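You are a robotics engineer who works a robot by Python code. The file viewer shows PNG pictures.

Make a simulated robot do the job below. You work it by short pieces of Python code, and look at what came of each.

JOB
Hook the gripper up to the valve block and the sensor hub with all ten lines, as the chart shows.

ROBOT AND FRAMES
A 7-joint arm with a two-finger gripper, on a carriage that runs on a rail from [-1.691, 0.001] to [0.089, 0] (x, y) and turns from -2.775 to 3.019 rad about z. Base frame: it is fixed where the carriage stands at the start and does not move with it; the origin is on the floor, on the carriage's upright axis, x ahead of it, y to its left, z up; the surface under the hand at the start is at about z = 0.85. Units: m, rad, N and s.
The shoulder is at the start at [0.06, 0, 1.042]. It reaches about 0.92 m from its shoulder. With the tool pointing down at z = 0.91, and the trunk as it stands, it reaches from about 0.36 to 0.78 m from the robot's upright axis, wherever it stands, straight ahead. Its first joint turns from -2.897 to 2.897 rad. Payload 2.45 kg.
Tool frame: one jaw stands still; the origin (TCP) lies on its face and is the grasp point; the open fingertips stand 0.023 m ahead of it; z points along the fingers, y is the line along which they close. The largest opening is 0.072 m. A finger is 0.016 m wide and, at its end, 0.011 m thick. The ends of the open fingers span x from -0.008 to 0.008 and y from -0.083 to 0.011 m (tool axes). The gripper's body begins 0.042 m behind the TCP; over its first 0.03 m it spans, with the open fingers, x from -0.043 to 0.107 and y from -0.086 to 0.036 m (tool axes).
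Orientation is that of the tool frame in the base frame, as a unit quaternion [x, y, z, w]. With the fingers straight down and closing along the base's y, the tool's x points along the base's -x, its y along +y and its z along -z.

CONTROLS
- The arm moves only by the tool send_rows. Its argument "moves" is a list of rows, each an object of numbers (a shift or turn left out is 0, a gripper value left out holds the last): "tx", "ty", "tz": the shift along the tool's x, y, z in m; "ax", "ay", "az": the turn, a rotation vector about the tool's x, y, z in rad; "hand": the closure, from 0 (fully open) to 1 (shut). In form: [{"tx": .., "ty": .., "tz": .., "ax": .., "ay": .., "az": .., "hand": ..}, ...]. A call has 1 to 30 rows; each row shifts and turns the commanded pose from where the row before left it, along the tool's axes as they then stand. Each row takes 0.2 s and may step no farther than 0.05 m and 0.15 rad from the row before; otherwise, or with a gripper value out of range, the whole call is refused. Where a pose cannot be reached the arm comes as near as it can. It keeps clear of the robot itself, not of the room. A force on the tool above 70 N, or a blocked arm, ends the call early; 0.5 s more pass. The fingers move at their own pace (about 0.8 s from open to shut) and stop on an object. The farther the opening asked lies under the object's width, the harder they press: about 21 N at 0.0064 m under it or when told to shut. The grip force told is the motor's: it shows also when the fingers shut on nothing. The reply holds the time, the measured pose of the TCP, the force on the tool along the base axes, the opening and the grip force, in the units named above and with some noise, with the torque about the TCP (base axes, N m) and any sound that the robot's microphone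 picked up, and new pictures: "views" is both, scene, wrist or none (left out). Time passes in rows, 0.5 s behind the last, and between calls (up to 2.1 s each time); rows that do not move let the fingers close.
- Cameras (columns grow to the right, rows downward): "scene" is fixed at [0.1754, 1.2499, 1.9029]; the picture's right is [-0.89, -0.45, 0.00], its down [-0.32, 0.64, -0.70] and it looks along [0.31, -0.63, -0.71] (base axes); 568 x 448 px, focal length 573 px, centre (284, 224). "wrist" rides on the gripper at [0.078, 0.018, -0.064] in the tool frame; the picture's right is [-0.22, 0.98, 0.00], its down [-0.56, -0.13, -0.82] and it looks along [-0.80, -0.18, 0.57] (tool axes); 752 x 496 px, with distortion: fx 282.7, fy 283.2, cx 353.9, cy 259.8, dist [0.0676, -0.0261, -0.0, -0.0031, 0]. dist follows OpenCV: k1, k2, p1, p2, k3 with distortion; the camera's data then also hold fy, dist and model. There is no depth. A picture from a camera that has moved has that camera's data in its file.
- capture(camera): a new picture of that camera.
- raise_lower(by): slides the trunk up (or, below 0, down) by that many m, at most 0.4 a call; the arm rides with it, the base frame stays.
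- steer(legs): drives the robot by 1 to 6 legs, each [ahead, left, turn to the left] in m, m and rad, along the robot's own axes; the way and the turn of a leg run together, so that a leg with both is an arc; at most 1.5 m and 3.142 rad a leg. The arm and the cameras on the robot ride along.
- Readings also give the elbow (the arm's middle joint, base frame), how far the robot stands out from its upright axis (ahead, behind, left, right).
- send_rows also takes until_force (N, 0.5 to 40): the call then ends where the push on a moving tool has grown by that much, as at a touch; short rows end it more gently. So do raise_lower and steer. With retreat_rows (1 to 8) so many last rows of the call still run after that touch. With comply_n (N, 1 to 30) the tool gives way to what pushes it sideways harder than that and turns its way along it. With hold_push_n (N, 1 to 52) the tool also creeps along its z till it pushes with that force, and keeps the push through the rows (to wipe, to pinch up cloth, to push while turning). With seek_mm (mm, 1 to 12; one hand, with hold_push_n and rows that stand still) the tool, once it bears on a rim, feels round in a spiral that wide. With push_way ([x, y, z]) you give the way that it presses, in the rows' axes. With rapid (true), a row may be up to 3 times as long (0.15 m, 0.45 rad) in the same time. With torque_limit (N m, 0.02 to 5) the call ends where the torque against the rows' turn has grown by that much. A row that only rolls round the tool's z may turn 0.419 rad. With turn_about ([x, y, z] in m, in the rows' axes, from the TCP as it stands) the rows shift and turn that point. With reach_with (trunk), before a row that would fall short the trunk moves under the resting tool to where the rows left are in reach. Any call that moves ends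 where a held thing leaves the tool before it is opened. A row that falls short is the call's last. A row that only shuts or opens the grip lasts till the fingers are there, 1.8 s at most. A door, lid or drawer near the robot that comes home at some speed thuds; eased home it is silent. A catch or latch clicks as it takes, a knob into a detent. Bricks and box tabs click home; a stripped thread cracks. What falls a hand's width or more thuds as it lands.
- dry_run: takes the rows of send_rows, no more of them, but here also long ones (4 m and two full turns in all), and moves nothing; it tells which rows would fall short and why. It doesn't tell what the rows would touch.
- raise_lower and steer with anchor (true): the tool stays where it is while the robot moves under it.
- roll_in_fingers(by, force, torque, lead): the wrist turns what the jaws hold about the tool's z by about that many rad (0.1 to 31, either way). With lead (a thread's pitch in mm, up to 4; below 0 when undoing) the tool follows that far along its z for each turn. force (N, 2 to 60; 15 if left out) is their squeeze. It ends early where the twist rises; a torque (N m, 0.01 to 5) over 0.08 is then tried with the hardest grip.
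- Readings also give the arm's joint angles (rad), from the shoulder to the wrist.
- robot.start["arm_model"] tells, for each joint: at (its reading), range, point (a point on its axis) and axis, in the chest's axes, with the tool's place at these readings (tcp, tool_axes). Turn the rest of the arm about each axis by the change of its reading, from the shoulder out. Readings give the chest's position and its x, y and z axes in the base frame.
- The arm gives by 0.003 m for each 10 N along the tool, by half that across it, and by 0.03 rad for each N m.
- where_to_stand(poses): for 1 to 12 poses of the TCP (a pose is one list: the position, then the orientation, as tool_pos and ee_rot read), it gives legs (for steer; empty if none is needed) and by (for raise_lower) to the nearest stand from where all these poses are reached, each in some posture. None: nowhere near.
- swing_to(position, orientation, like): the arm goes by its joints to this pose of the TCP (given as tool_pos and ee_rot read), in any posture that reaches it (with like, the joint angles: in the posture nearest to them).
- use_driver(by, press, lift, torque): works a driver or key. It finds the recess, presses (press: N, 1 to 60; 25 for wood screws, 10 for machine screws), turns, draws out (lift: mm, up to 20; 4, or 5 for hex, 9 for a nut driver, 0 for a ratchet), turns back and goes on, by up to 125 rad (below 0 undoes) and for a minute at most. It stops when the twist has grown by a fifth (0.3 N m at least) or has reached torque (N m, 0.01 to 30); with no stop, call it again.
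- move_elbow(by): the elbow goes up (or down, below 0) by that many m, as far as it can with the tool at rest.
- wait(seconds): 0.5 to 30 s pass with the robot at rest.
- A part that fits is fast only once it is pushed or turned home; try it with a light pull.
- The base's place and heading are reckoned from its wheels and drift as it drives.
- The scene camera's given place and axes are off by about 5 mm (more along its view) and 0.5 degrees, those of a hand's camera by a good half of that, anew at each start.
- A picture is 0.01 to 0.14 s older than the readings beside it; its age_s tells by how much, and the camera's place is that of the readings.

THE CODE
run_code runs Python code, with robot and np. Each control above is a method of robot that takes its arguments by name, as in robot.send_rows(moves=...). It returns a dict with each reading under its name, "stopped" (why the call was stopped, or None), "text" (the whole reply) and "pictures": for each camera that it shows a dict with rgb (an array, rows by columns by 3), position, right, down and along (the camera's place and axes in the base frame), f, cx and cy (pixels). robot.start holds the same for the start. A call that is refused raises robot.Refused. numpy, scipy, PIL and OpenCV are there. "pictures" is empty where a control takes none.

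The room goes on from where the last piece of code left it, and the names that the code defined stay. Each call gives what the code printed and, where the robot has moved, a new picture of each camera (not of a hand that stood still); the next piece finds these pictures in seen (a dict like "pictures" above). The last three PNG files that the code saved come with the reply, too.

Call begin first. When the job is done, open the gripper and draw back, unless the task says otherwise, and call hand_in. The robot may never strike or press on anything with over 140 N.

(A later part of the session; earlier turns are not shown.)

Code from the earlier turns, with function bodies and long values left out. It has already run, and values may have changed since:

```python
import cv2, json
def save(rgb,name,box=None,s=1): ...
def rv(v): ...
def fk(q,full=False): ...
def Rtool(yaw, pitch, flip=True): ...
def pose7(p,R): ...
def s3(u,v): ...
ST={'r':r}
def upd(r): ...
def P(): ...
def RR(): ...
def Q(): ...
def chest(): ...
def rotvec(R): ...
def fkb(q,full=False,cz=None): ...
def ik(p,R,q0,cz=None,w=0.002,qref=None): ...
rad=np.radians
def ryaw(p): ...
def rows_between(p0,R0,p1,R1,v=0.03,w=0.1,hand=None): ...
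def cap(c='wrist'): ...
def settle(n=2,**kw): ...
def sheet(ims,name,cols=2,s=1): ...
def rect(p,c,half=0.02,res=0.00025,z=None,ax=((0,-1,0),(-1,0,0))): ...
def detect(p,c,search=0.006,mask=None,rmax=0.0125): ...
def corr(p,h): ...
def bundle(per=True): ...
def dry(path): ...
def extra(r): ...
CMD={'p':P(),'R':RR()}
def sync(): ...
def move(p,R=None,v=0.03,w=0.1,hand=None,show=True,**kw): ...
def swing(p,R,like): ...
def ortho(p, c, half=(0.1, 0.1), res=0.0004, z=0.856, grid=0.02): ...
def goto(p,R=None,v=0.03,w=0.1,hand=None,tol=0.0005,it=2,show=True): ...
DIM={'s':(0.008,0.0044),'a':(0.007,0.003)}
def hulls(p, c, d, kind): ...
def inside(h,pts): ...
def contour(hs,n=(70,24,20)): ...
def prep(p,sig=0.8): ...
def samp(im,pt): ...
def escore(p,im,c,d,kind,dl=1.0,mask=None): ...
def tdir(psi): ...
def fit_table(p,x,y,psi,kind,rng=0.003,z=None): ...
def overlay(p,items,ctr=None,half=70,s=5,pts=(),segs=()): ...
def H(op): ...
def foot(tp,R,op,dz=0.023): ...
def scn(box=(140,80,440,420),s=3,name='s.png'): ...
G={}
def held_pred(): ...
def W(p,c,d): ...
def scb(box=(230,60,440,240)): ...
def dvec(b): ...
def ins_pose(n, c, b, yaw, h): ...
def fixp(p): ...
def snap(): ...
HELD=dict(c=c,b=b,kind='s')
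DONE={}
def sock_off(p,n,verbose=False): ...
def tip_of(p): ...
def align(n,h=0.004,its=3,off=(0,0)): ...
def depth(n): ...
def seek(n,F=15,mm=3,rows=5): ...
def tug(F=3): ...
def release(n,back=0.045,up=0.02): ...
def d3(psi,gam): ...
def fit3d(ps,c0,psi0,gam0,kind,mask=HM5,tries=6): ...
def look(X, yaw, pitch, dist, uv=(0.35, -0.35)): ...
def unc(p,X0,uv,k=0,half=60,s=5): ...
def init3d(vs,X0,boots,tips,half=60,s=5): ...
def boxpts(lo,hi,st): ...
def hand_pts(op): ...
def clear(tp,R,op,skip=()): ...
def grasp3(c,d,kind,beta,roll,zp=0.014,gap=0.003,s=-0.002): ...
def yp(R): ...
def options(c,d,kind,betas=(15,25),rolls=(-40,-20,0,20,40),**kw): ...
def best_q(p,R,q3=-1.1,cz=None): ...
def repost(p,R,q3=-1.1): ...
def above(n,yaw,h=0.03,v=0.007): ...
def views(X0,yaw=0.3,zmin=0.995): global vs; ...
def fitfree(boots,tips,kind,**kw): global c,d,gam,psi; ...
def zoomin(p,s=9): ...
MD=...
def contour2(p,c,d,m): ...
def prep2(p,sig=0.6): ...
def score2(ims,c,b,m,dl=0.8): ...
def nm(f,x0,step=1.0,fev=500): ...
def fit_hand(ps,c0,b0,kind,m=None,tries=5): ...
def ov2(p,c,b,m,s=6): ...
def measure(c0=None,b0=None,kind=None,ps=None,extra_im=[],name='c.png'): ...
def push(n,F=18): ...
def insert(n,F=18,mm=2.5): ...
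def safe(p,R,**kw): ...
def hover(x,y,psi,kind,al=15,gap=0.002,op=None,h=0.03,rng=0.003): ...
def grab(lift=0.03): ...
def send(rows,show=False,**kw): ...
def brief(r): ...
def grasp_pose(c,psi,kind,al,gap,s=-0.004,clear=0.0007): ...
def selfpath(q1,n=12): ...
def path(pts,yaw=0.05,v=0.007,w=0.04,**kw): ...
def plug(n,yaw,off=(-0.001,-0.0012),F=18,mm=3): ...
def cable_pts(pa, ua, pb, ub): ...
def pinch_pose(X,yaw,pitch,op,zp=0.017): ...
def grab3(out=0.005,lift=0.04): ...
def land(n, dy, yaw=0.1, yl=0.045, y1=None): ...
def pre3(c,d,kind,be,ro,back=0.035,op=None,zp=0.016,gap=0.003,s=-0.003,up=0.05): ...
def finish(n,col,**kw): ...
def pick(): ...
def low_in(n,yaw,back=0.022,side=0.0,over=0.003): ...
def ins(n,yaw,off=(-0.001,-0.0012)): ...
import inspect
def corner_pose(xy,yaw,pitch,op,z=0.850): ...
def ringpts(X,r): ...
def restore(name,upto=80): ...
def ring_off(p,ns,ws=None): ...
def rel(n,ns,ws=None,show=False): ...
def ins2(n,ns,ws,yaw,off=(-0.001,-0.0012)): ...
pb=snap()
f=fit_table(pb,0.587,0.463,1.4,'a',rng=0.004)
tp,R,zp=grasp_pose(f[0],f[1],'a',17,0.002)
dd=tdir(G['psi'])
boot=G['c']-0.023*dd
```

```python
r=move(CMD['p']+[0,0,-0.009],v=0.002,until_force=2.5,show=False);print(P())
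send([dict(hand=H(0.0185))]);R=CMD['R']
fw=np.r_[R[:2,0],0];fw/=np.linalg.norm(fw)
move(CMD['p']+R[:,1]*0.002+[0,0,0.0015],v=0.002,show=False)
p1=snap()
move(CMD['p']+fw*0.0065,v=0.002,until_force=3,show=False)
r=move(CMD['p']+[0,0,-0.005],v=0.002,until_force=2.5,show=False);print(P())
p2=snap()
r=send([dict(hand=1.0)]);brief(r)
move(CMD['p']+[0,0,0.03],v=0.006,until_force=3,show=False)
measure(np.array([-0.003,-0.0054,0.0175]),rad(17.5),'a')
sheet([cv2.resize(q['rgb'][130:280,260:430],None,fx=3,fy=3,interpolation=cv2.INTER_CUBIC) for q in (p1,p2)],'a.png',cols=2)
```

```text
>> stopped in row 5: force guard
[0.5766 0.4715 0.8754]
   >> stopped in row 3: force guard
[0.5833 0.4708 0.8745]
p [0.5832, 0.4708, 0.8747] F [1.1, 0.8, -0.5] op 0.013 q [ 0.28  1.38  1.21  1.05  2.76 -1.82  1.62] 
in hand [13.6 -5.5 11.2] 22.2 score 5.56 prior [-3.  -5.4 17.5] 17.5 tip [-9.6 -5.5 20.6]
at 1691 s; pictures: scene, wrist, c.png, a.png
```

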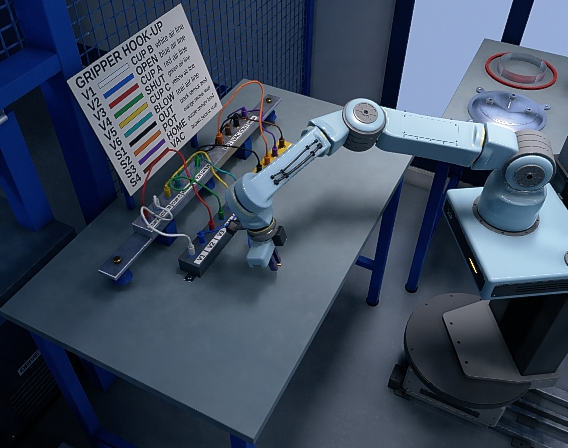

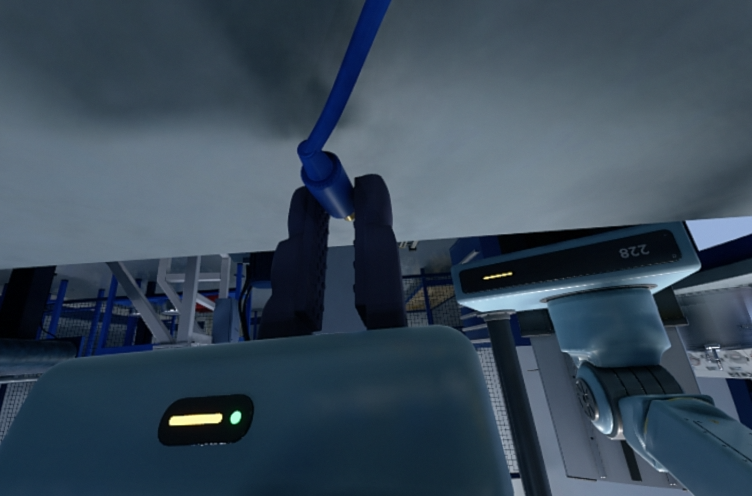

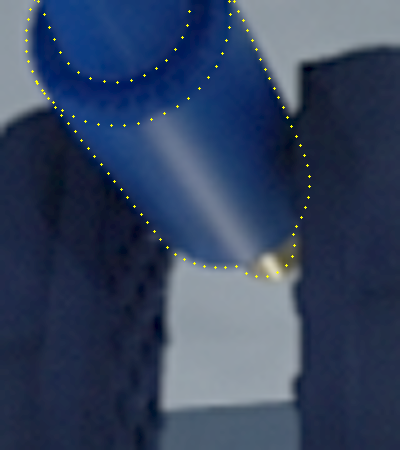

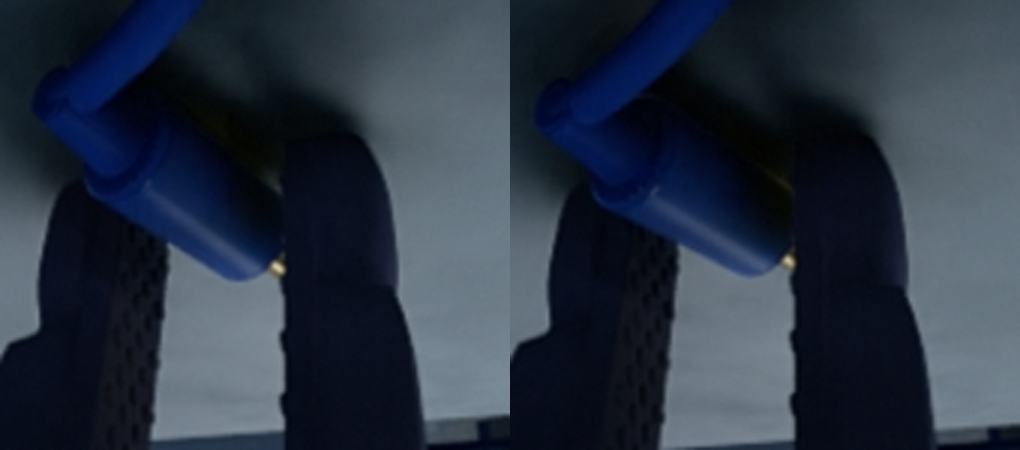

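```python
R_=CMD['R'].copy();p_=CMD['p'].copy();boot=p_+R_@(HELD['c']-0.023*dvec(HELD['b']));print(boot,yp(R_))
tgt=np.array([0.590,0.475,boot[2]-0.018]);a=0.95-rad(yp(R_)[0])
Rz=rv([0,0,a])@rv(-R_[:,1]*0)  # keep pitch
r=safe(tgt+Rz@(p_-boot),Rz@R_,v=0.004,w=0.06,until_force=3)
r=move(CMD['p']+[0,0,-0.018],v=0.002,until_force=2.5,show=False);print(P())
send([dict(hand=H(0.018))]);robot.wait(seconds=0.5);send([dict(hand=H(0.035))]);move(CMD['p']+CMD['R'][:,1]*0.002,v=0.002,show=False)
move(CMD['p']+[0,0,0.035],v=0.005,show=False);move(CMD['p']+CMD['R'][:,1]*0.012,v=0.005,hand=H(0.045));pb=snap()
save(ortho(pb,(0.585,0.465),(0.05,0.05),0.00015,grid=0.01),'a.png')
```

```text
[0.6142 0.4825 0.8918] [-168.   73.    0.]
DRY: would fall short: row 7, 8 (row 7: joint 5, 7 at its end (1 is at the shoulder); short by 0.002 m and 0.122 rad; another posture of the arm reaches the last pose; with reach_with the robot looks for a place from which the rows are in reach)
[0.5826 0.4711 0.8873]
p [0.5856, 0.458, 0.9211] F [-0.7, -0.4, 0.4] op 0.0448 q [ 0.33  1.33  1.28  1.08  2.81 -1.92  1.69] 
   err mm [-0.4  0.9 -0.4] rot [ 0.003 -0.002  0.004]
at 1699 s; pictures: scene, wrist, a.png
```

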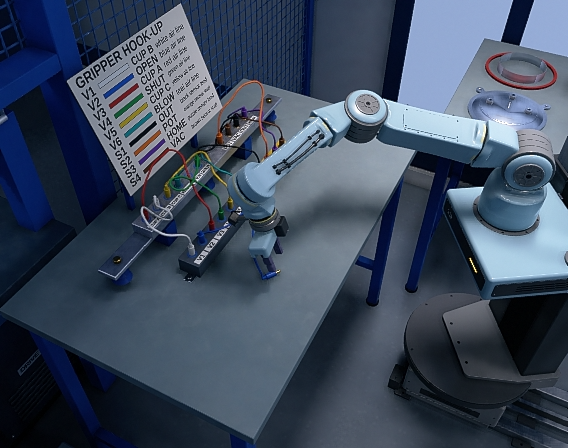

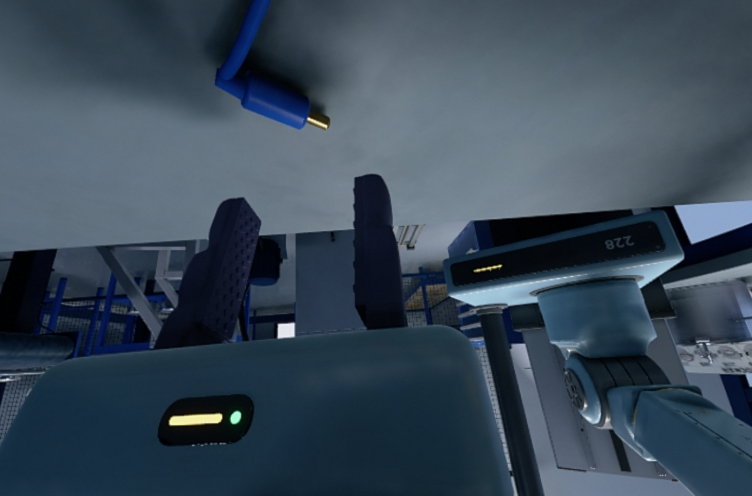

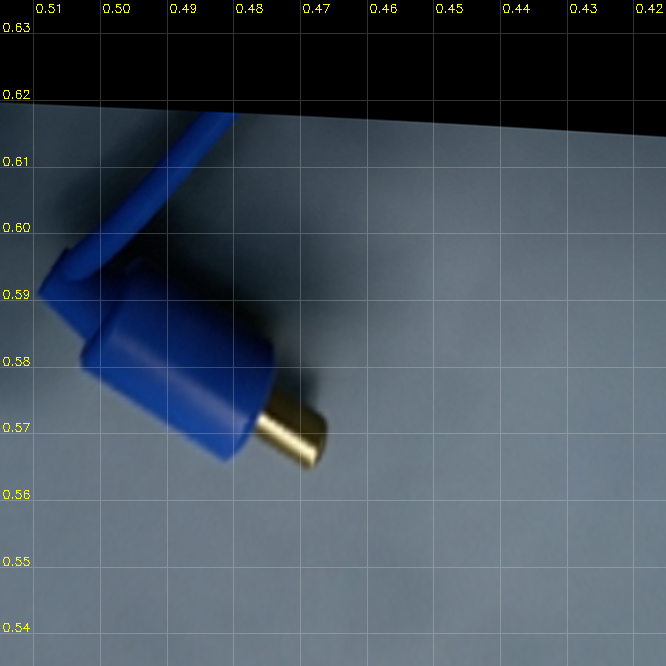

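```python
f=fit_table(pb,0.581,0.488,1.0,'a',rng=0.004);print(f)
save(overlay(pb,[(f[0],tdir(f[1]),'a')],half=80,s=3),'b.png')
if f[2]>3:
    move(CMD['p']+[0,0,0.04],v=0.01,show=False)
    hover(f[0][0],f[0][1],f[1],'a',al=17)
```

```text
(array([0.5821, 0.4881, 0.8565]), np.float64(0.9934173826350153), np.float64(6.385305404663086))
fit [0.5829 0.4881 0.8565] 56.5 score 6.69 shift [ 0.8 -0.1] q [ 0.15   1.473  1.457  0.789  2.648 -2.335  1.101]
at 1704 s; pictures: scene, wrist, b.png, a.png
```

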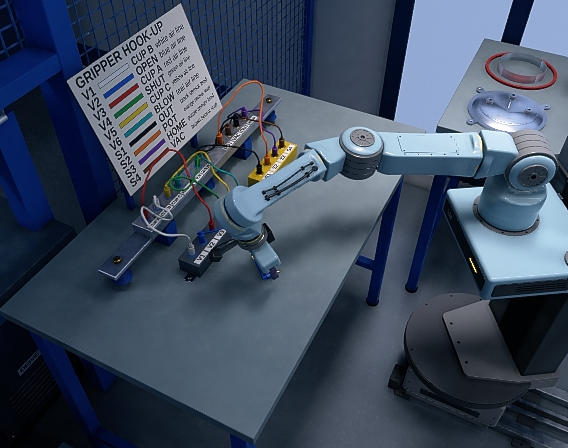

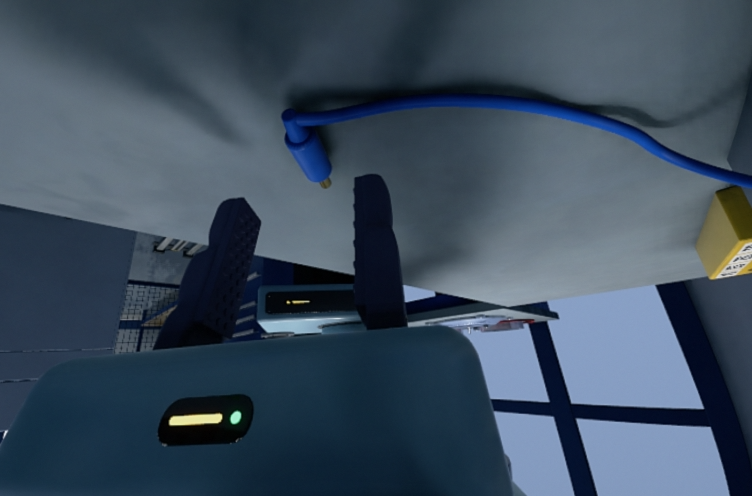

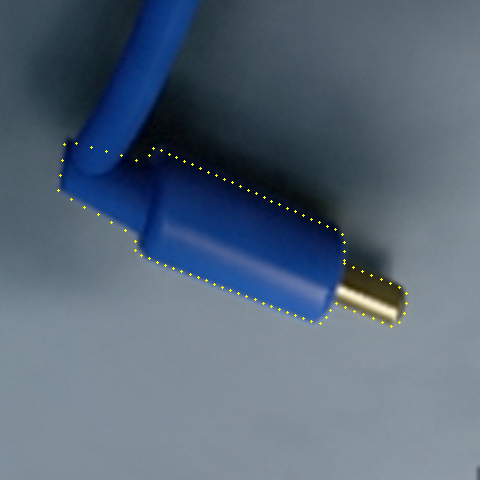

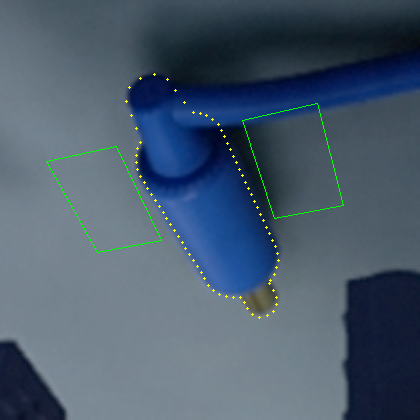

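```python
G['tp']=G['tp']+0.0008*tdir(G['psi'])
print(pick())
```

```text
>> stopped in row 8: force guard
touch dz mm -1.7 xy err [-2.  -1.2]
opening 0.0128 20.8
in hand [-1.3 -5.5 17. ] 18.2 score 4.58 prior [ 0.5 -5.3 16.7] 17.0 tip [-25.1  -5.5  24.8]
True
at 1711 s; pictures: scene, wrist, c.png
```

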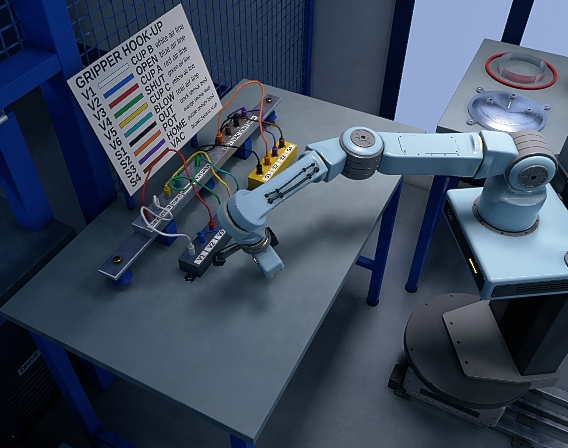

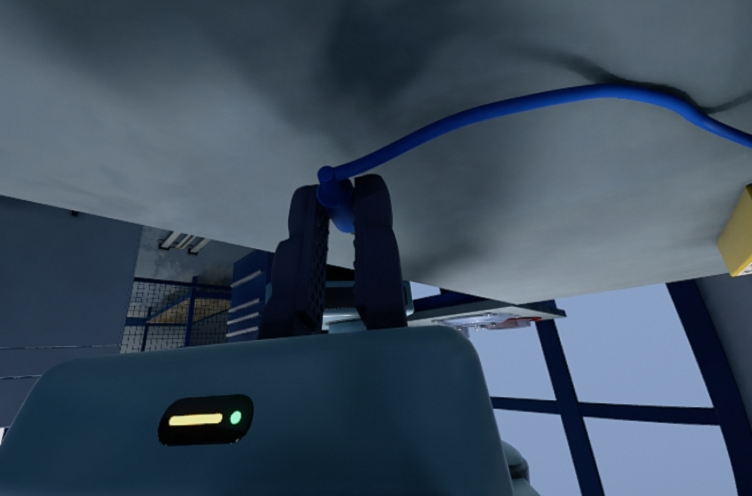

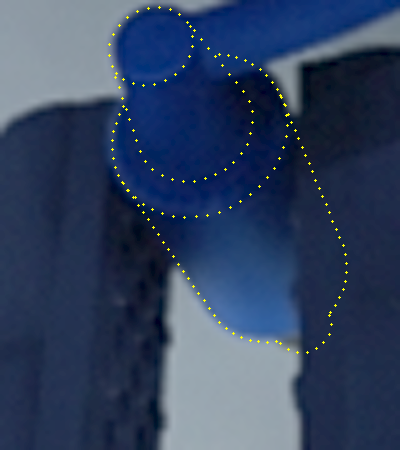

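```python
bd=18.2;ims=[];ws=[]
for pt in [([0.585,0.475,0.93],80,0.8),([0.60,0.47,0.955],45,0.55),([0.66,0.45,0.975],bd,0.4)]:
    ok=path([pt],v=0.006,w=0.05,until_force=3);ims.append(scb((150,130,350,310)));ws.append(cv2.resize(snap()['rgb'],(500,330)))
    if not ok:break
sheet([cv2.resize(i,None,fx=2.5,fy=2.5,interpolation=cv2.INTER_CUBIC) for i in ims],'a.png',cols=3)
sheet(ws,'b.png',cols=3)
```

```text
p [0.5857, 0.4768, 0.9321] F [0.6, 0.4, -0.2] op 0.0128 q [ 0.44  1.46  1.62  1.43  2.13 -1.83  1.36] 
p [0.601, 0.4704, 0.9566] F [0.0, 0.3, 0.0] op 0.0128 q [ 0.56  1.5   1.61  1.82  1.38 -1.66  1.86] 
p [0.6598, 0.4519, 0.9766] F [-0.1, -0.1, -0.4] op 0.0128 q [ 0.61  1.57  1.54  1.84  0.82 -1.7   2.07]
at 1720 s; pictures: scene, wrist, a.png, b.png
```

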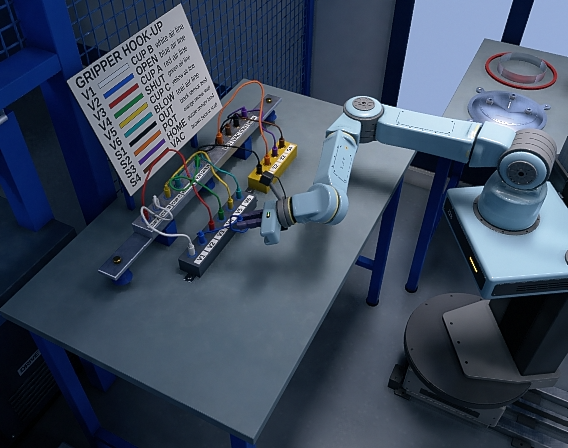

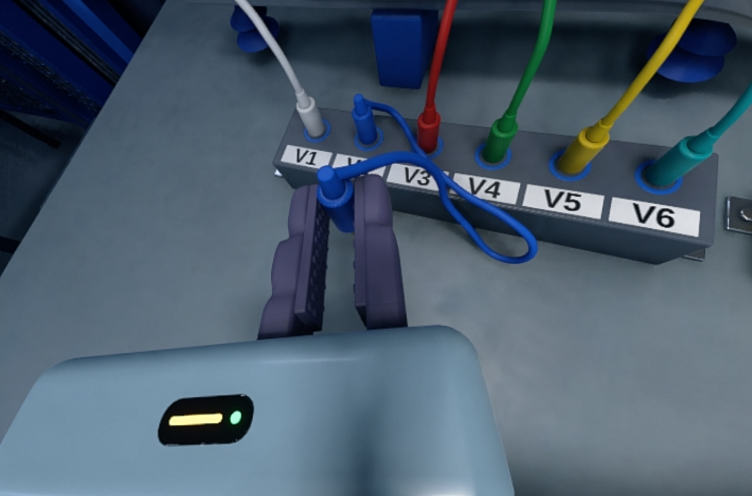

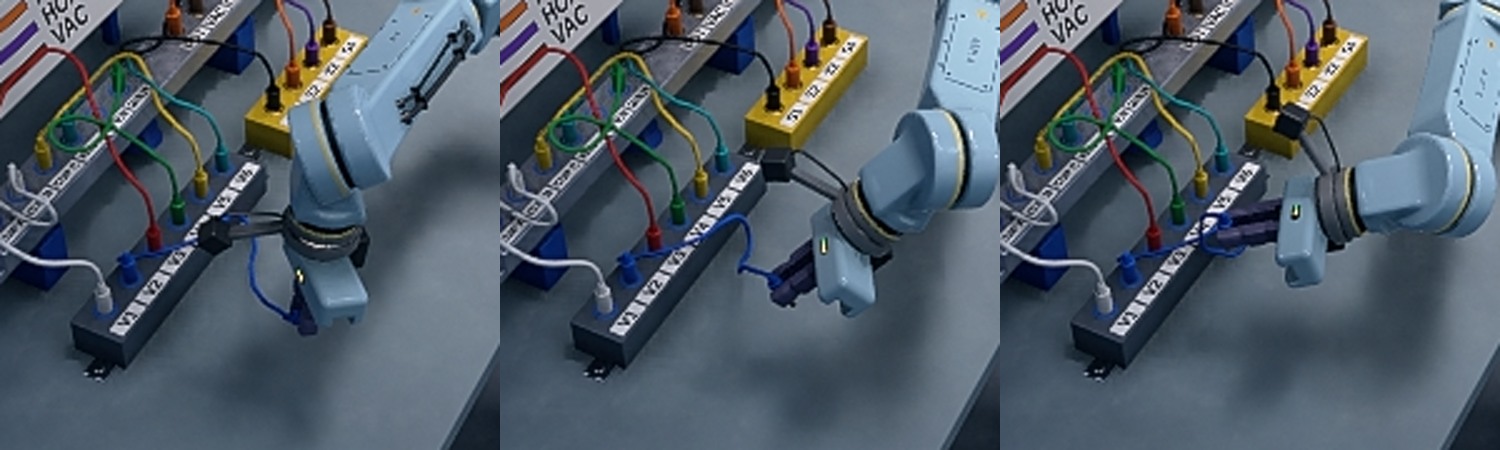

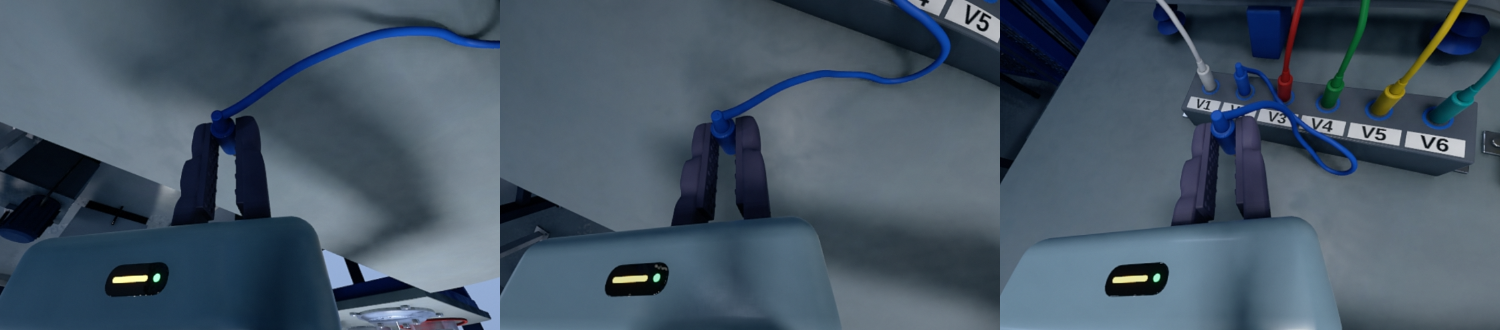

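```python
r=robot.move_elbow(by=0.15);ST['r']=r;print(r['elbow'],r['joint_angles'] if 'joint_angles' in r else Q())
ims=[];ws=[]
for pt in [([0.73,0.46,0.975],bd,0.7),([0.745,0.44,1.02],bd,0.7),([0.78,0.39,1.07],bd,0.6)]:
    ok=path([pt],v=0.005,w=0.04,until_force=3);ims.append(scb((150,110,350,290)));ws.append(cv2.resize(snap()['rgb'],(500,330)))
    if not ok:break
sheet([cv2.resize(i,None,fx=2.5,fy=2.5,interpolation=cv2.INTER_CUBIC) for i in ims],'a.png',cols=3)
sheet(ws,'b.png',cols=3)
```

```text
[0.5151, 0.0977, 1.1884] [ 0.499  1.161  1.079  1.845  0.887 -1.433  2.468]
p [0.7299, 0.4632, 0.9762] F [0.0, 0.1, -0.3] op 0.0128 q [ 0.58  1.21  1.06  1.62  0.5  -0.8   2.17] 
p [0.7459, 0.4421, 1.0211] F [1.0, -0.4, -0.5] op 0.0128 q [ 0.63  1.11  1.06  1.61  0.54 -0.69  2.13] 
p [0.7804, 0.3919, 1.0703] F [-0.2, 0.7, -0.2] op 0.0128 q [ 0.69  1.    1.03  1.58  0.65 -0.61  2.09]
at 1732 s; pictures: scene, wrist, a.png, b.png
```

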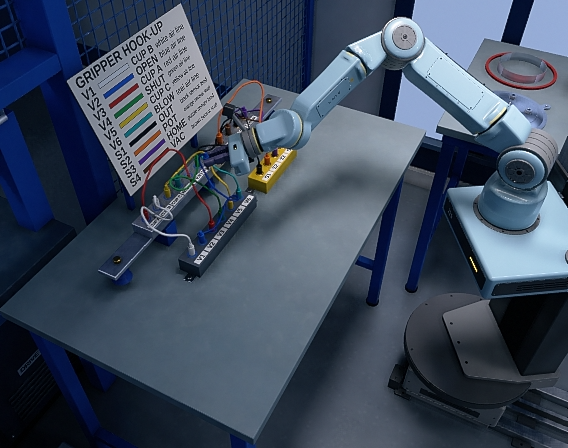

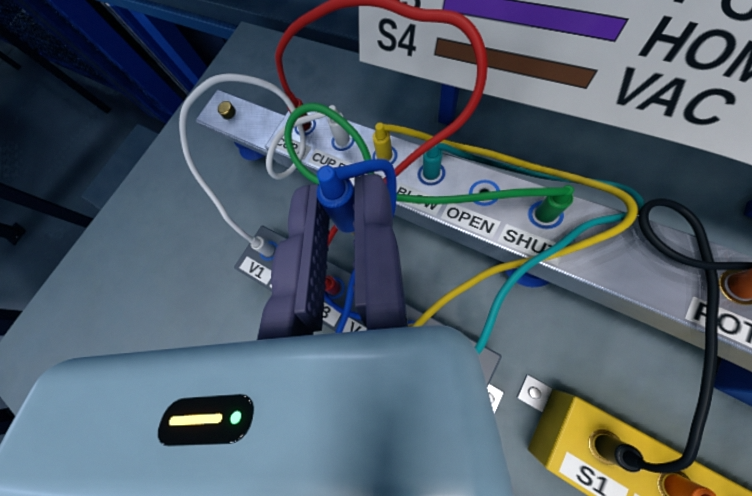

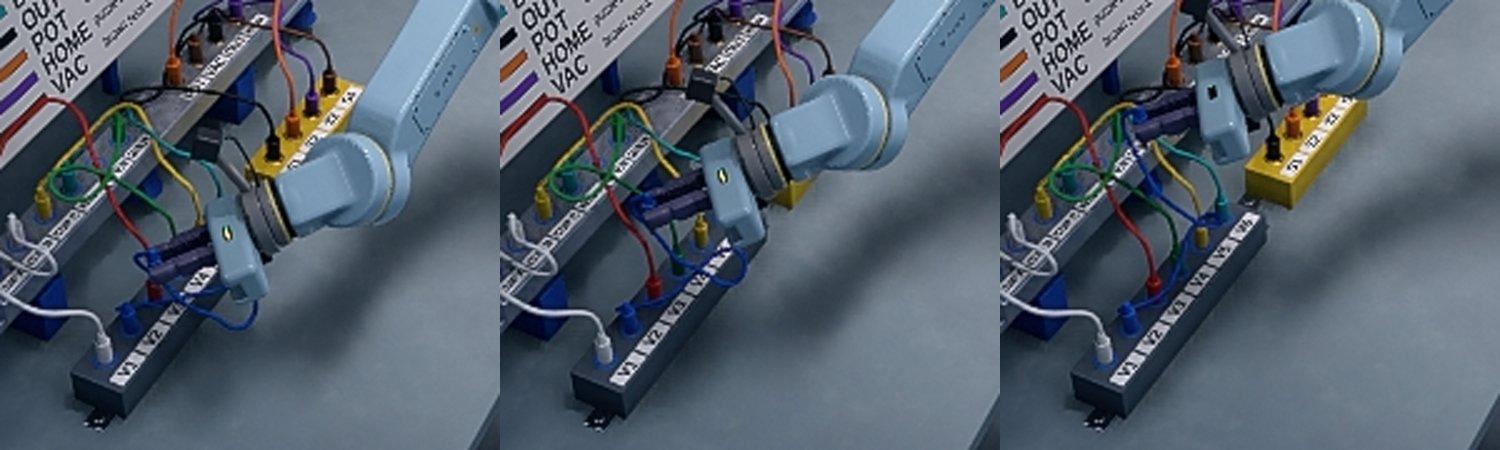

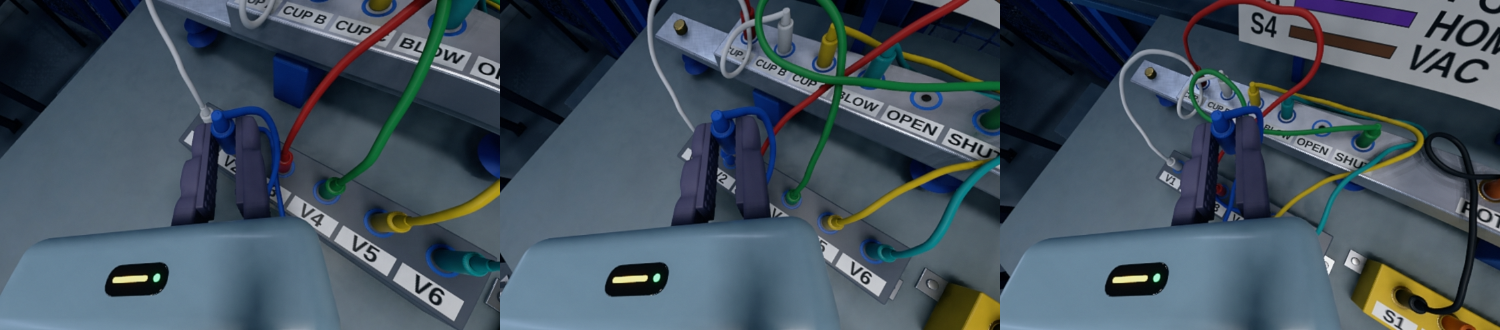

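```python
ims=[];ws=[]
for pt in [([0.83,0.345,1.06],bd,0.5),([0.868,0.34,1.045],bd,0.42),([0.872,0.351,1.025],bd,0.42)]:
    ok=path([pt],v=0.005,w=0.04,until_force=3);ims.append(scb((130,110,290,260)));ws.append(snap()['rgb'][60:360,150:550])
    if not ok:break
measure()
sheet([cv2.resize(i,None,fx=3.1,fy=3.1,interpolation=cv2.INTER_CUBIC) for i in ims],'a.png',cols=3)
sheet([cv2.resize(i,None,fx=1.25,fy=1.25,interpolation=cv2.INTER_CUBIC) for i in ws],'b.png',cols=3)
```

```text
p [0.8307, 0.3461, 1.0606] F [-0.1, 0.2, 0.5] op 0.0128 q [ 0.71  1.03  0.97  1.48  0.66 -0.58  2.07] 
p [0.8681, 0.3403, 1.0448] F [-0.2, -0.4, 0.0] op 0.0128 q [ 0.65  1.09  0.91  1.33  0.71 -0.57  2.04] 
p [0.8739, 0.3518, 1.0251] F [-0.8, 0.1, 0.6] op 0.0128 q [ 0.62  1.14  0.92  1.29  0.68 -0.58  2.05] 
in hand [-0.2 -5.2 16.2] 18.2 score 5.63 prior [-1.3 -5.5 17. ] 18.2 tip [-24.   -5.2  24. ]
at 1742 s; pictures: scene, wrist, c.png, a.png, b.png
```

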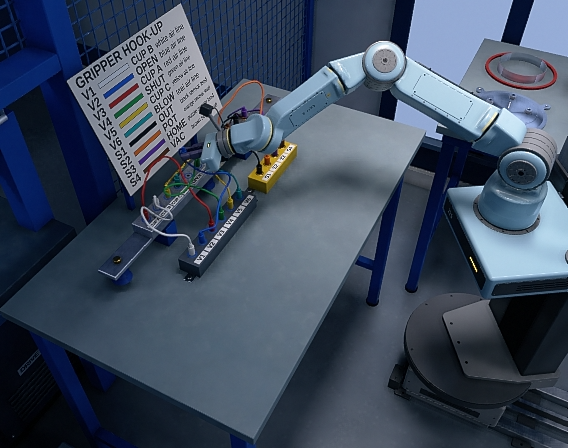

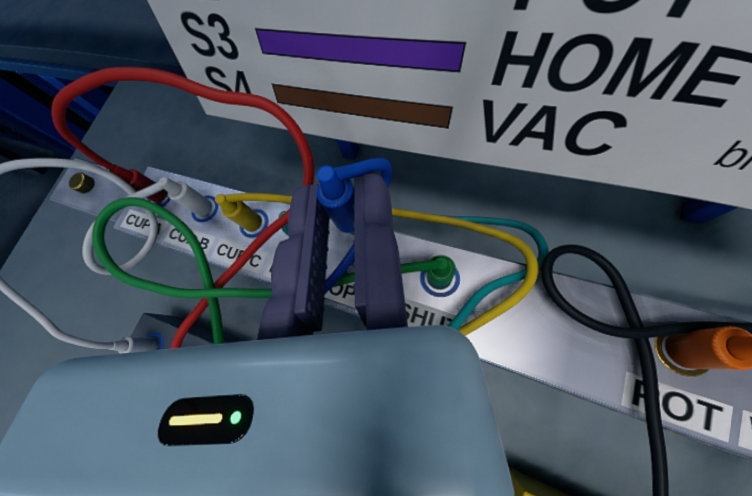

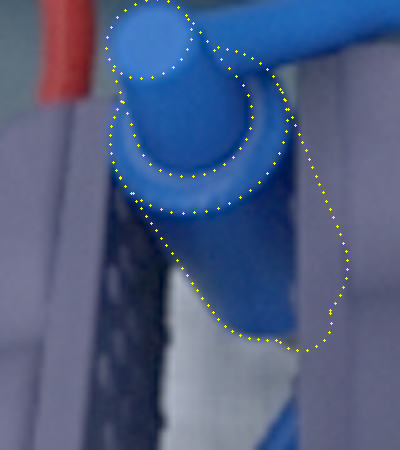

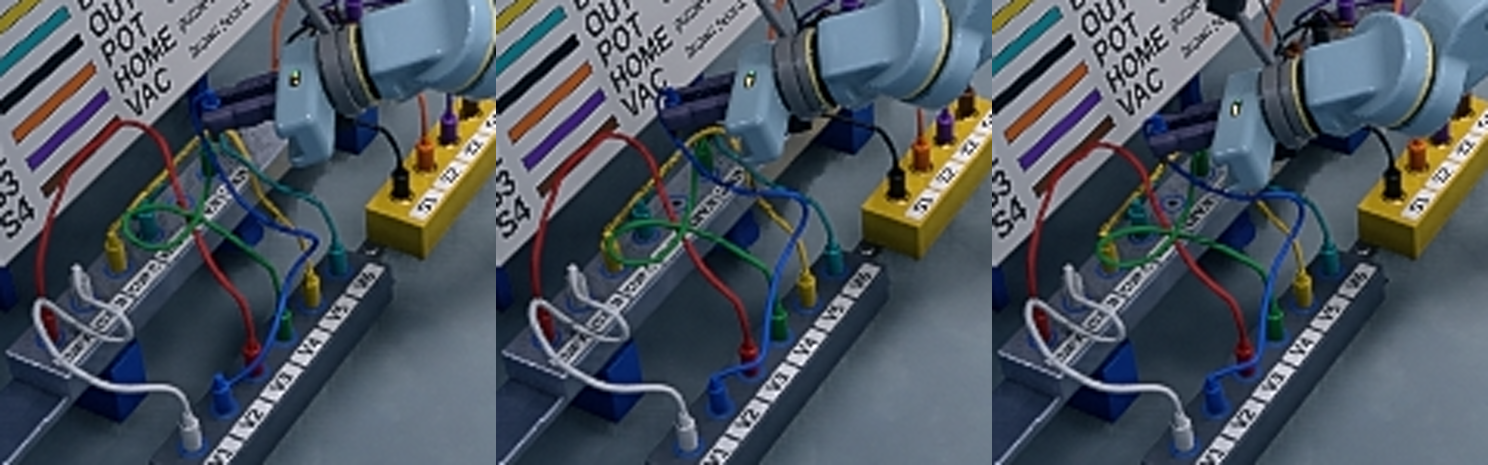

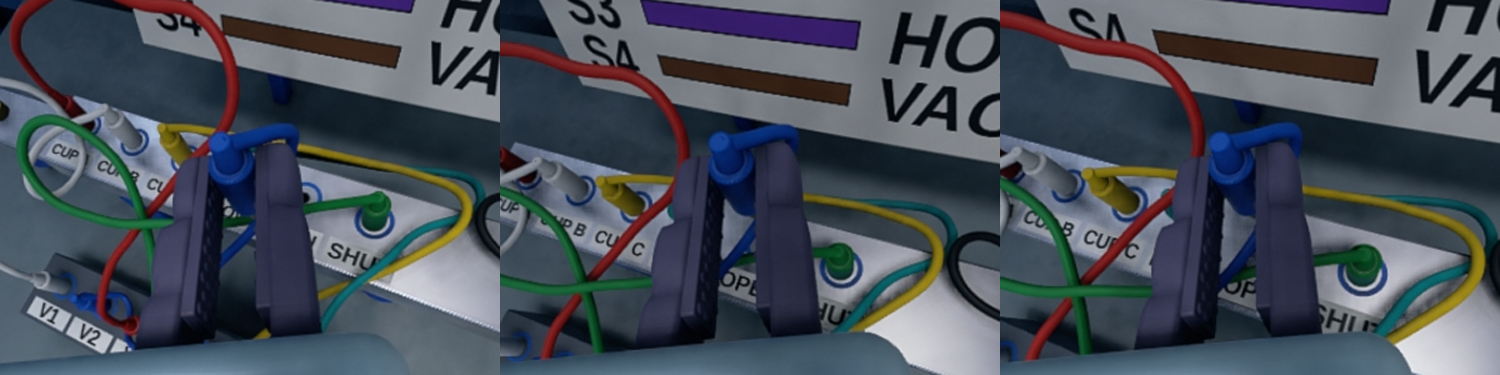

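```python
HELD.update(c=np.array([-0.0007,-0.00535,0.0166]),b=rad(18.2))
ws=[]
tp,R=ins_pose('OPEN',HELD['c'],HELD['b'],0.42,0.0);print(dry([(tp+[0,0,0.02],R),(tp+[0,0,-0.014],R)]),clear(tp+[0,0,-0.0095],R,0.02)[:5])
for h in (0.028,0.012):
    r=move(tp+[0,0,h],R,v=0.003,until_force=3);ws.append(snap()['rgb'][130:340,230:490])
    if r['stopped']:break
sheet([cv2.resize(i,None,fx=2.6,fy=2.6,interpolation=cv2.INTER_CUBIC) for i in ws],'a.png',cols=2)
save(cap('scene')['rgb'],'c.png',(150,120,260,230),7)
```

```text
every row is in reach [(6.0, 'fix', 'bar'), (6.0, 'mov', 'bar'), (9.6, 'fix', 'SHUT'), (9.8, 'mov', 'BLOW'), (15.1, 'slab', 'bar')]
p [0.8728, 0.3534, 1.009] F [-1.0, -0.1, 0.0] op 0.0128 q [ 0.63  1.17  0.93  1.3   0.65 -0.61  2.07] 
   err mm [1.1 0.9 1. ] rot [0.007 0.    0.003]
p [0.8739, 0.3519, 0.9926] F [-0.3, -0.5, -0.3] op 0.0128 q [ 0.63  1.2   0.94  1.3   0.61 -0.63  2.08] 
   err mm [ 2.2 -0.6  0.6] rot [0.006 0.002 0.001]
at 1745 s; pictures: scene, wrist, a.png, c.png
```

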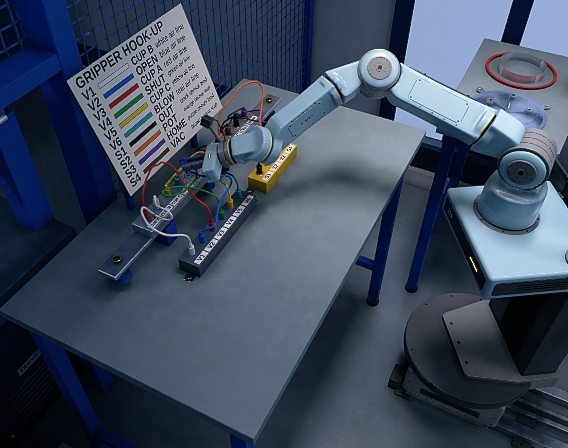

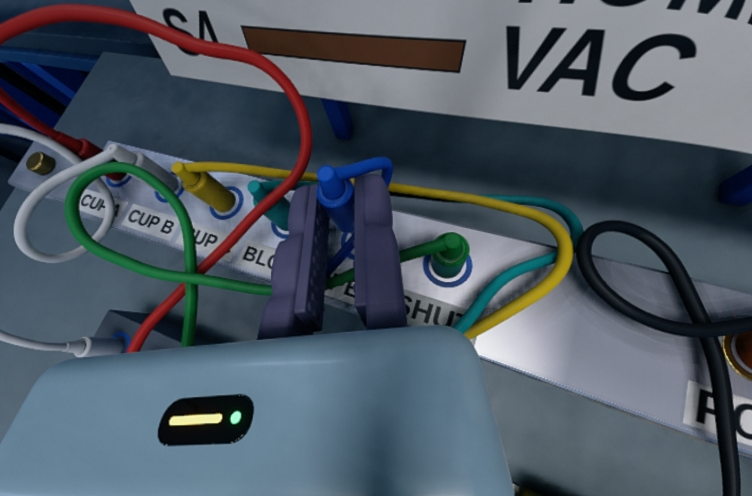

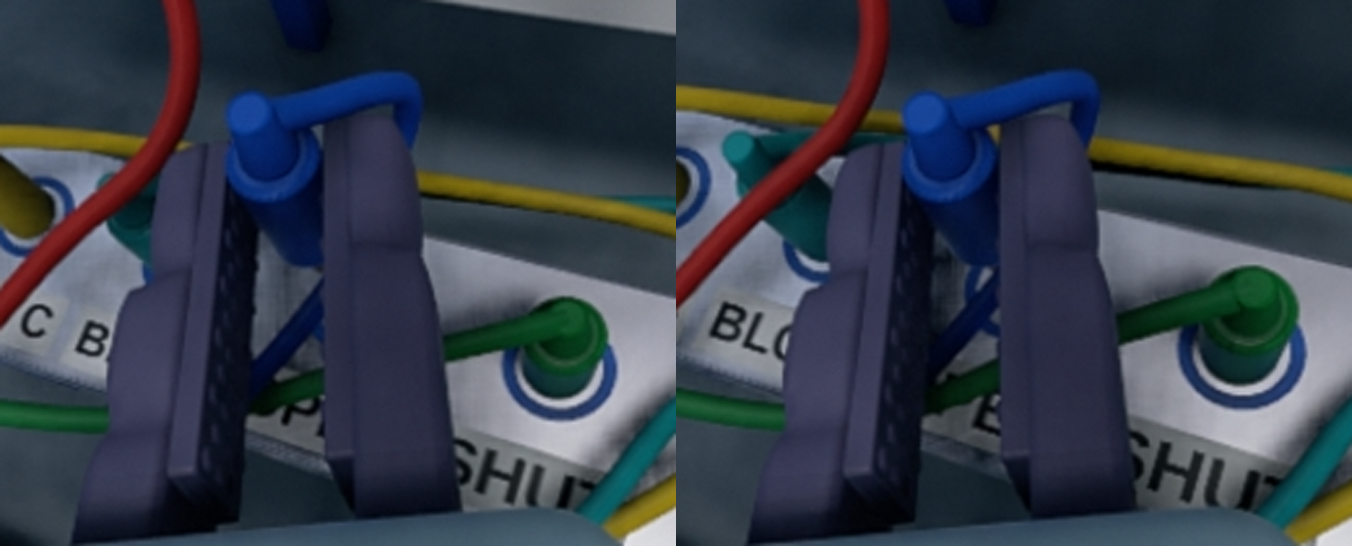

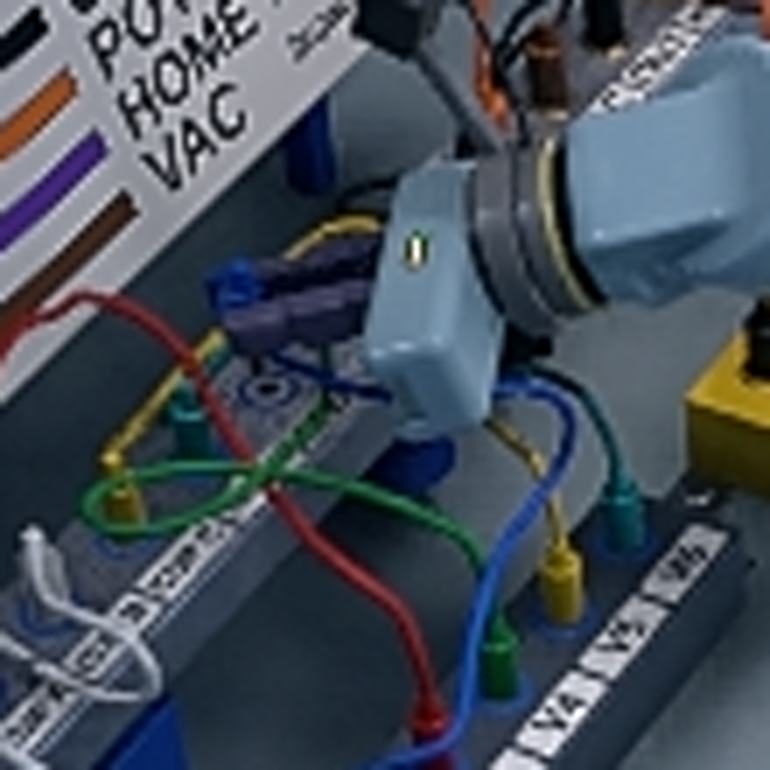

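```python
e=rel('OPEN',['SHUT'],[1]);e=rel('OPEN',['BLOW'],[1]);e=rel('OPEN',['OPEN'],[1]);e=rel('OPEN',['OPEN','SHUT','BLOW'],[1,1,1],show=True)
```

```text
tip rel ring mm [ 1.   0.9 13.4] dl [ 0.4 -0.7  0. ] score 11.7 F [-0.3, -0.5, -0.3]
   tip rel ring mm [ 0.8  0.1 13.4] dl [0.6 0.  0. ] score 4.3 F [-0.3, -0.5, -0.3]
   tip rel ring mm [ 0.9  0.  13.4] dl [0.5 0.1 0. ] score 1.9 F [-0.3, -0.5, -0.3]
   tip rel ring mm [ 1.   0.7 13.4] dl [ 0.4 -0.5  0. ] score 16.0 F [-0.3, -0.5, -0.3]
at 1745 s; pictures: b.png
```

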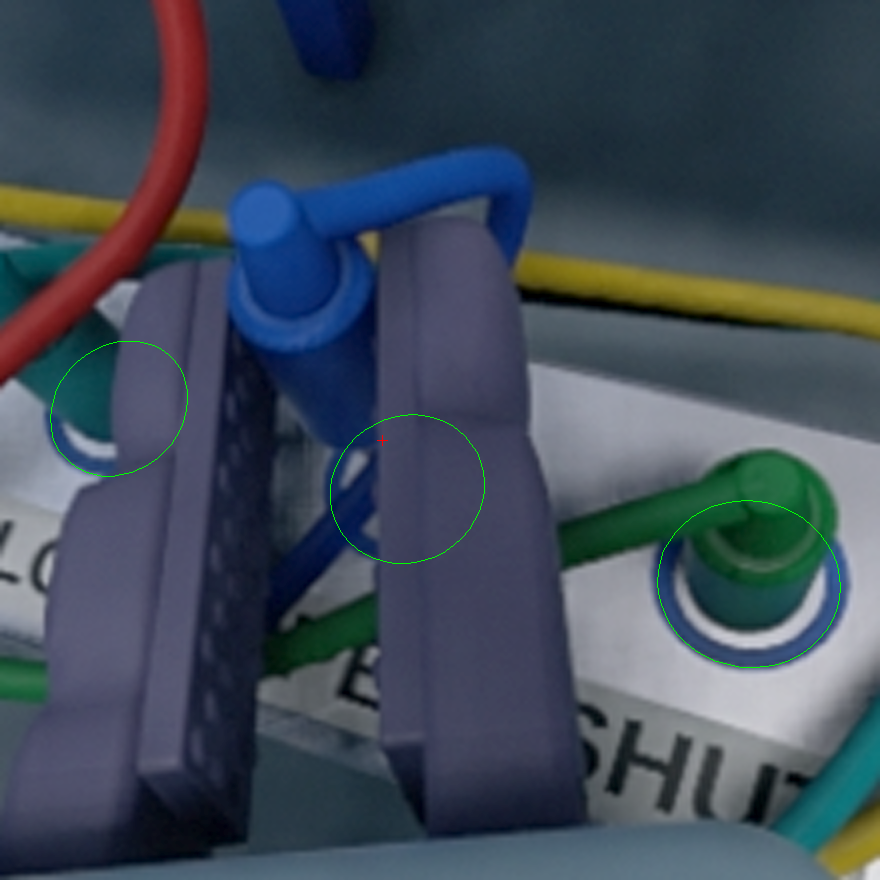

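```python
ok=ins2('OPEN',['OPEN','SHUT','BLOW'],[1,1,1],0.42,off=(-0.0008,-0.0009));print(ok)
```

```text
tip rel ring mm [ 1.   0.7 13.4] dl [ 0.4 -0.5  0. ] score 16.4 F [-0.3, -0.5, -0.3]
   tip rel ring mm [-1.  -0.5  5.9] dl [ 0.2 -0.7  0. ] score 18.5 F [0.9, -0.4, 1.8]
   tip rel ring mm [-0.5 -0.9  4.9] dl [0.2 0.1 0. ] score 20.8 F [-0.3, 0.6, 1.0]
   tip rel ring mm [-0.9 -2.   4.6] dl [0.3 0.6 0. ] score 18.2 F [0.3, 0.3, 1.5]
   tip rel ring mm [-0.2 -1.5  2.1] dl [0.1 0.9 0. ] score 21.9 F [1.4, -0.2, 0.9]
   tip rel ring mm [-0.6 -1.3  2. ] dl [ 0.4 -0.5  0. ] score 20.3 F [0.4, -0.4, 2.9]
   tip rel ring mm [-0.6 -1.4  1.3] dl [ 0.3 -0.6  0. ] score 19.8 F [1.2, 0.5, 5.2]
   tip rel ring mm [-0.5 -1.3  0.1] dl [1.  0.2 0. ] score 21.8 F [1.4, -0.1, 6.3]
   >> stopped in row 3: force guard
   tip rel ring mm [-0.6 -1.4 -1.7] dl [ 0.8 -0.2  0. ] score 21.2 F [0.9, -0.1, 1.1]
   >> stopped in row 5: force guard
   tip rel mm [-1.1 -2.  -2.9] F [-1.9, -0.6, 2.0] op 0.0128
   >> heard: snap
   >> stopped in row 11: force guard
   tip rel mm [-1.5 -0.5 -7.9] F [-1.1, -1.0, 2.9] op 0.0128
SNAP 7.9
True
at 1758 s; pictures: scene, wrist, a.png
```

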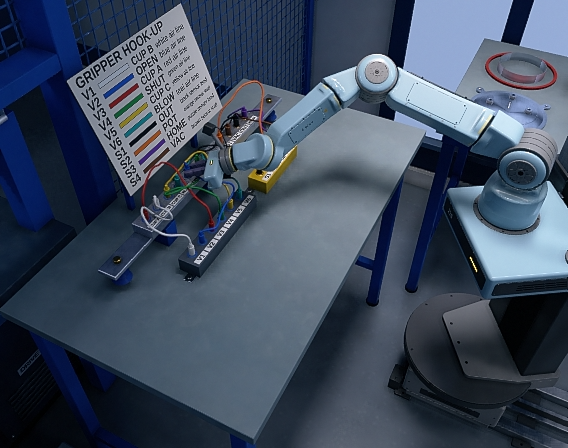

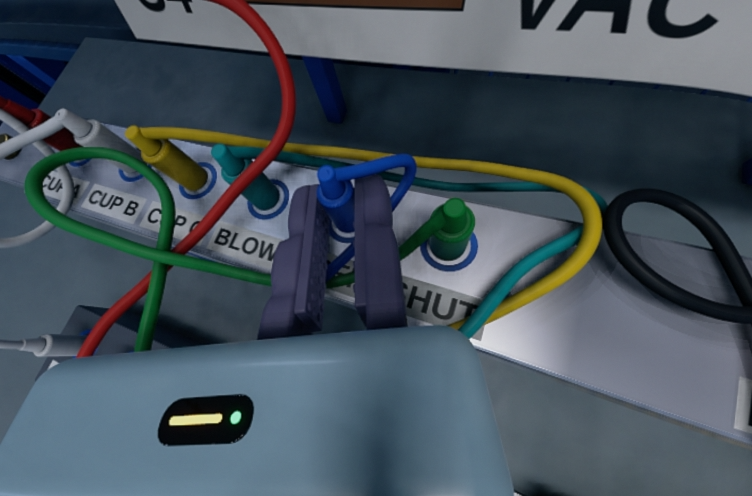

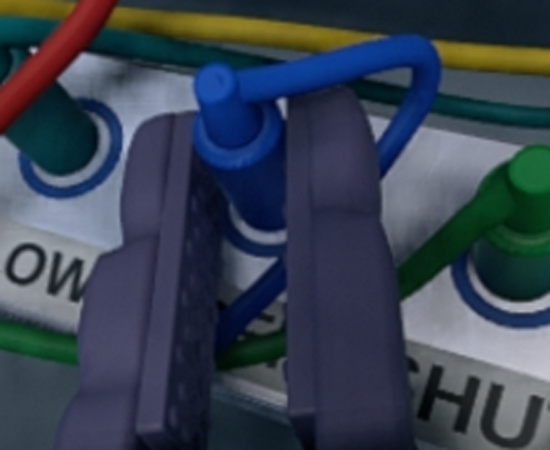

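```python
r=tug()
r=send([dict(hand=H(0.019))]);DONE['OPEN']='blue'
move(CMD['p']+CMD['R'][:,1]*0.002,v=0.002,show=False)
r=move(CMD['p']-CMD['R'][:,2]*0.028+[0,0,0.002],v=0.003,until_force=3)
```

```text
>> stopped in row 5: force guard
   tug: rose mm 1.6 F [-0.3, -0.4, -1.9] held
p [0.849, 0.3371, 0.9824] F [1.3, 0.3, 0.6] op 0.0189 q [ 0.7   1.2   0.98  1.44  0.56 -0.74  2.16] 
   err mm [ 1.  -2.5 -1.4] rot [-0.002  0.01  -0.   ]
at 1764 s; pictures: scene, wrist
```

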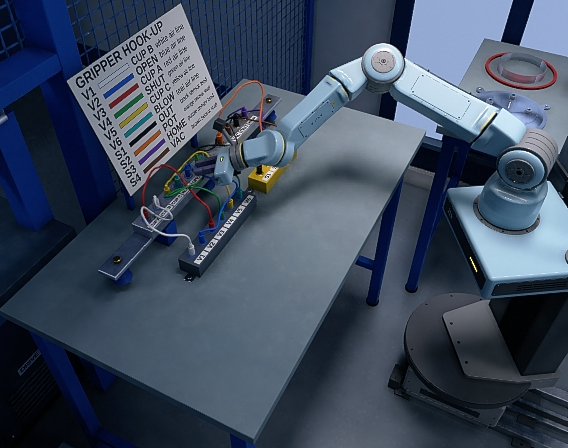

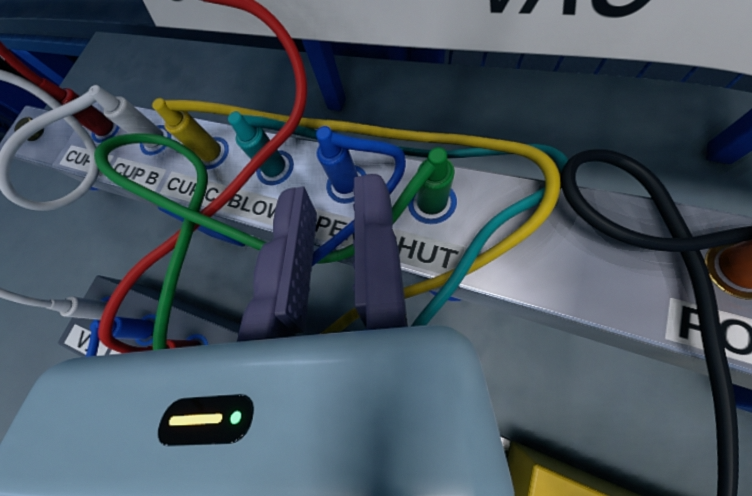

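```python
ims=[]
for pt in [([0.838,0.333,1.02],14,0.42),([0.82,0.33,1.08],10,0.4)]:
    ok=path([pt],v=0.004,until_force=2.5);ims.append(scb((130,110,290,260)))
    if not ok:break
sheet([cv2.resize(i,None,fx=4,fy=4,interpolation=cv2.INTER_CUBIC) for i in ims],'a.png',cols=2)
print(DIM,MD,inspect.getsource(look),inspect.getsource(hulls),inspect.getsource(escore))
```

```text
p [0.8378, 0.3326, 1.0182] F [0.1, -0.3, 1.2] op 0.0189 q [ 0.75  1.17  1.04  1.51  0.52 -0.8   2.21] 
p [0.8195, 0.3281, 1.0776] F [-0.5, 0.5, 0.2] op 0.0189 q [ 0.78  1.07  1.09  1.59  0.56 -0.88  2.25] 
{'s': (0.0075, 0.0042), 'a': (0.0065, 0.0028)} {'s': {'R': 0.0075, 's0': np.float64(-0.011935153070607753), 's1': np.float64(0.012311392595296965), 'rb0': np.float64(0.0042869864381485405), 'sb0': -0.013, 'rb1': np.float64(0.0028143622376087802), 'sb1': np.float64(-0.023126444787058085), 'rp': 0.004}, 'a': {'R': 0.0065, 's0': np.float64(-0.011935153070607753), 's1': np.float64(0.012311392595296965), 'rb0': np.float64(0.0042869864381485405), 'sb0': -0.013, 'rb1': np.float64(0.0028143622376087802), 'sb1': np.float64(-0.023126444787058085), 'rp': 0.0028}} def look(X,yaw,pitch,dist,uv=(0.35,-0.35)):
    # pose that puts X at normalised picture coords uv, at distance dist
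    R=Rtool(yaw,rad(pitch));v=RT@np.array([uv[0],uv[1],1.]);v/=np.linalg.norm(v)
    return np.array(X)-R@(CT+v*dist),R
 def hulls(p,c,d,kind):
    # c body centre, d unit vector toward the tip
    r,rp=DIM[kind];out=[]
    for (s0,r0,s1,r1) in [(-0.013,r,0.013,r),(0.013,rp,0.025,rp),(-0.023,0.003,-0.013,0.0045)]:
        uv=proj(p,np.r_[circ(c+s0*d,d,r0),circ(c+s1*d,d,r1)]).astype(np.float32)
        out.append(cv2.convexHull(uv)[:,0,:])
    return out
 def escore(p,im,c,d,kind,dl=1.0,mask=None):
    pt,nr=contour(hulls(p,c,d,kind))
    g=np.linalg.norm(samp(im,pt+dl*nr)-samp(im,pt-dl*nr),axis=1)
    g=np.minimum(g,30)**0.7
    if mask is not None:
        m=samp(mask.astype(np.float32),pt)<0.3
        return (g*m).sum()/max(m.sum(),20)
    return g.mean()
at 1770 s; pictures: scene, wrist, a.png
```

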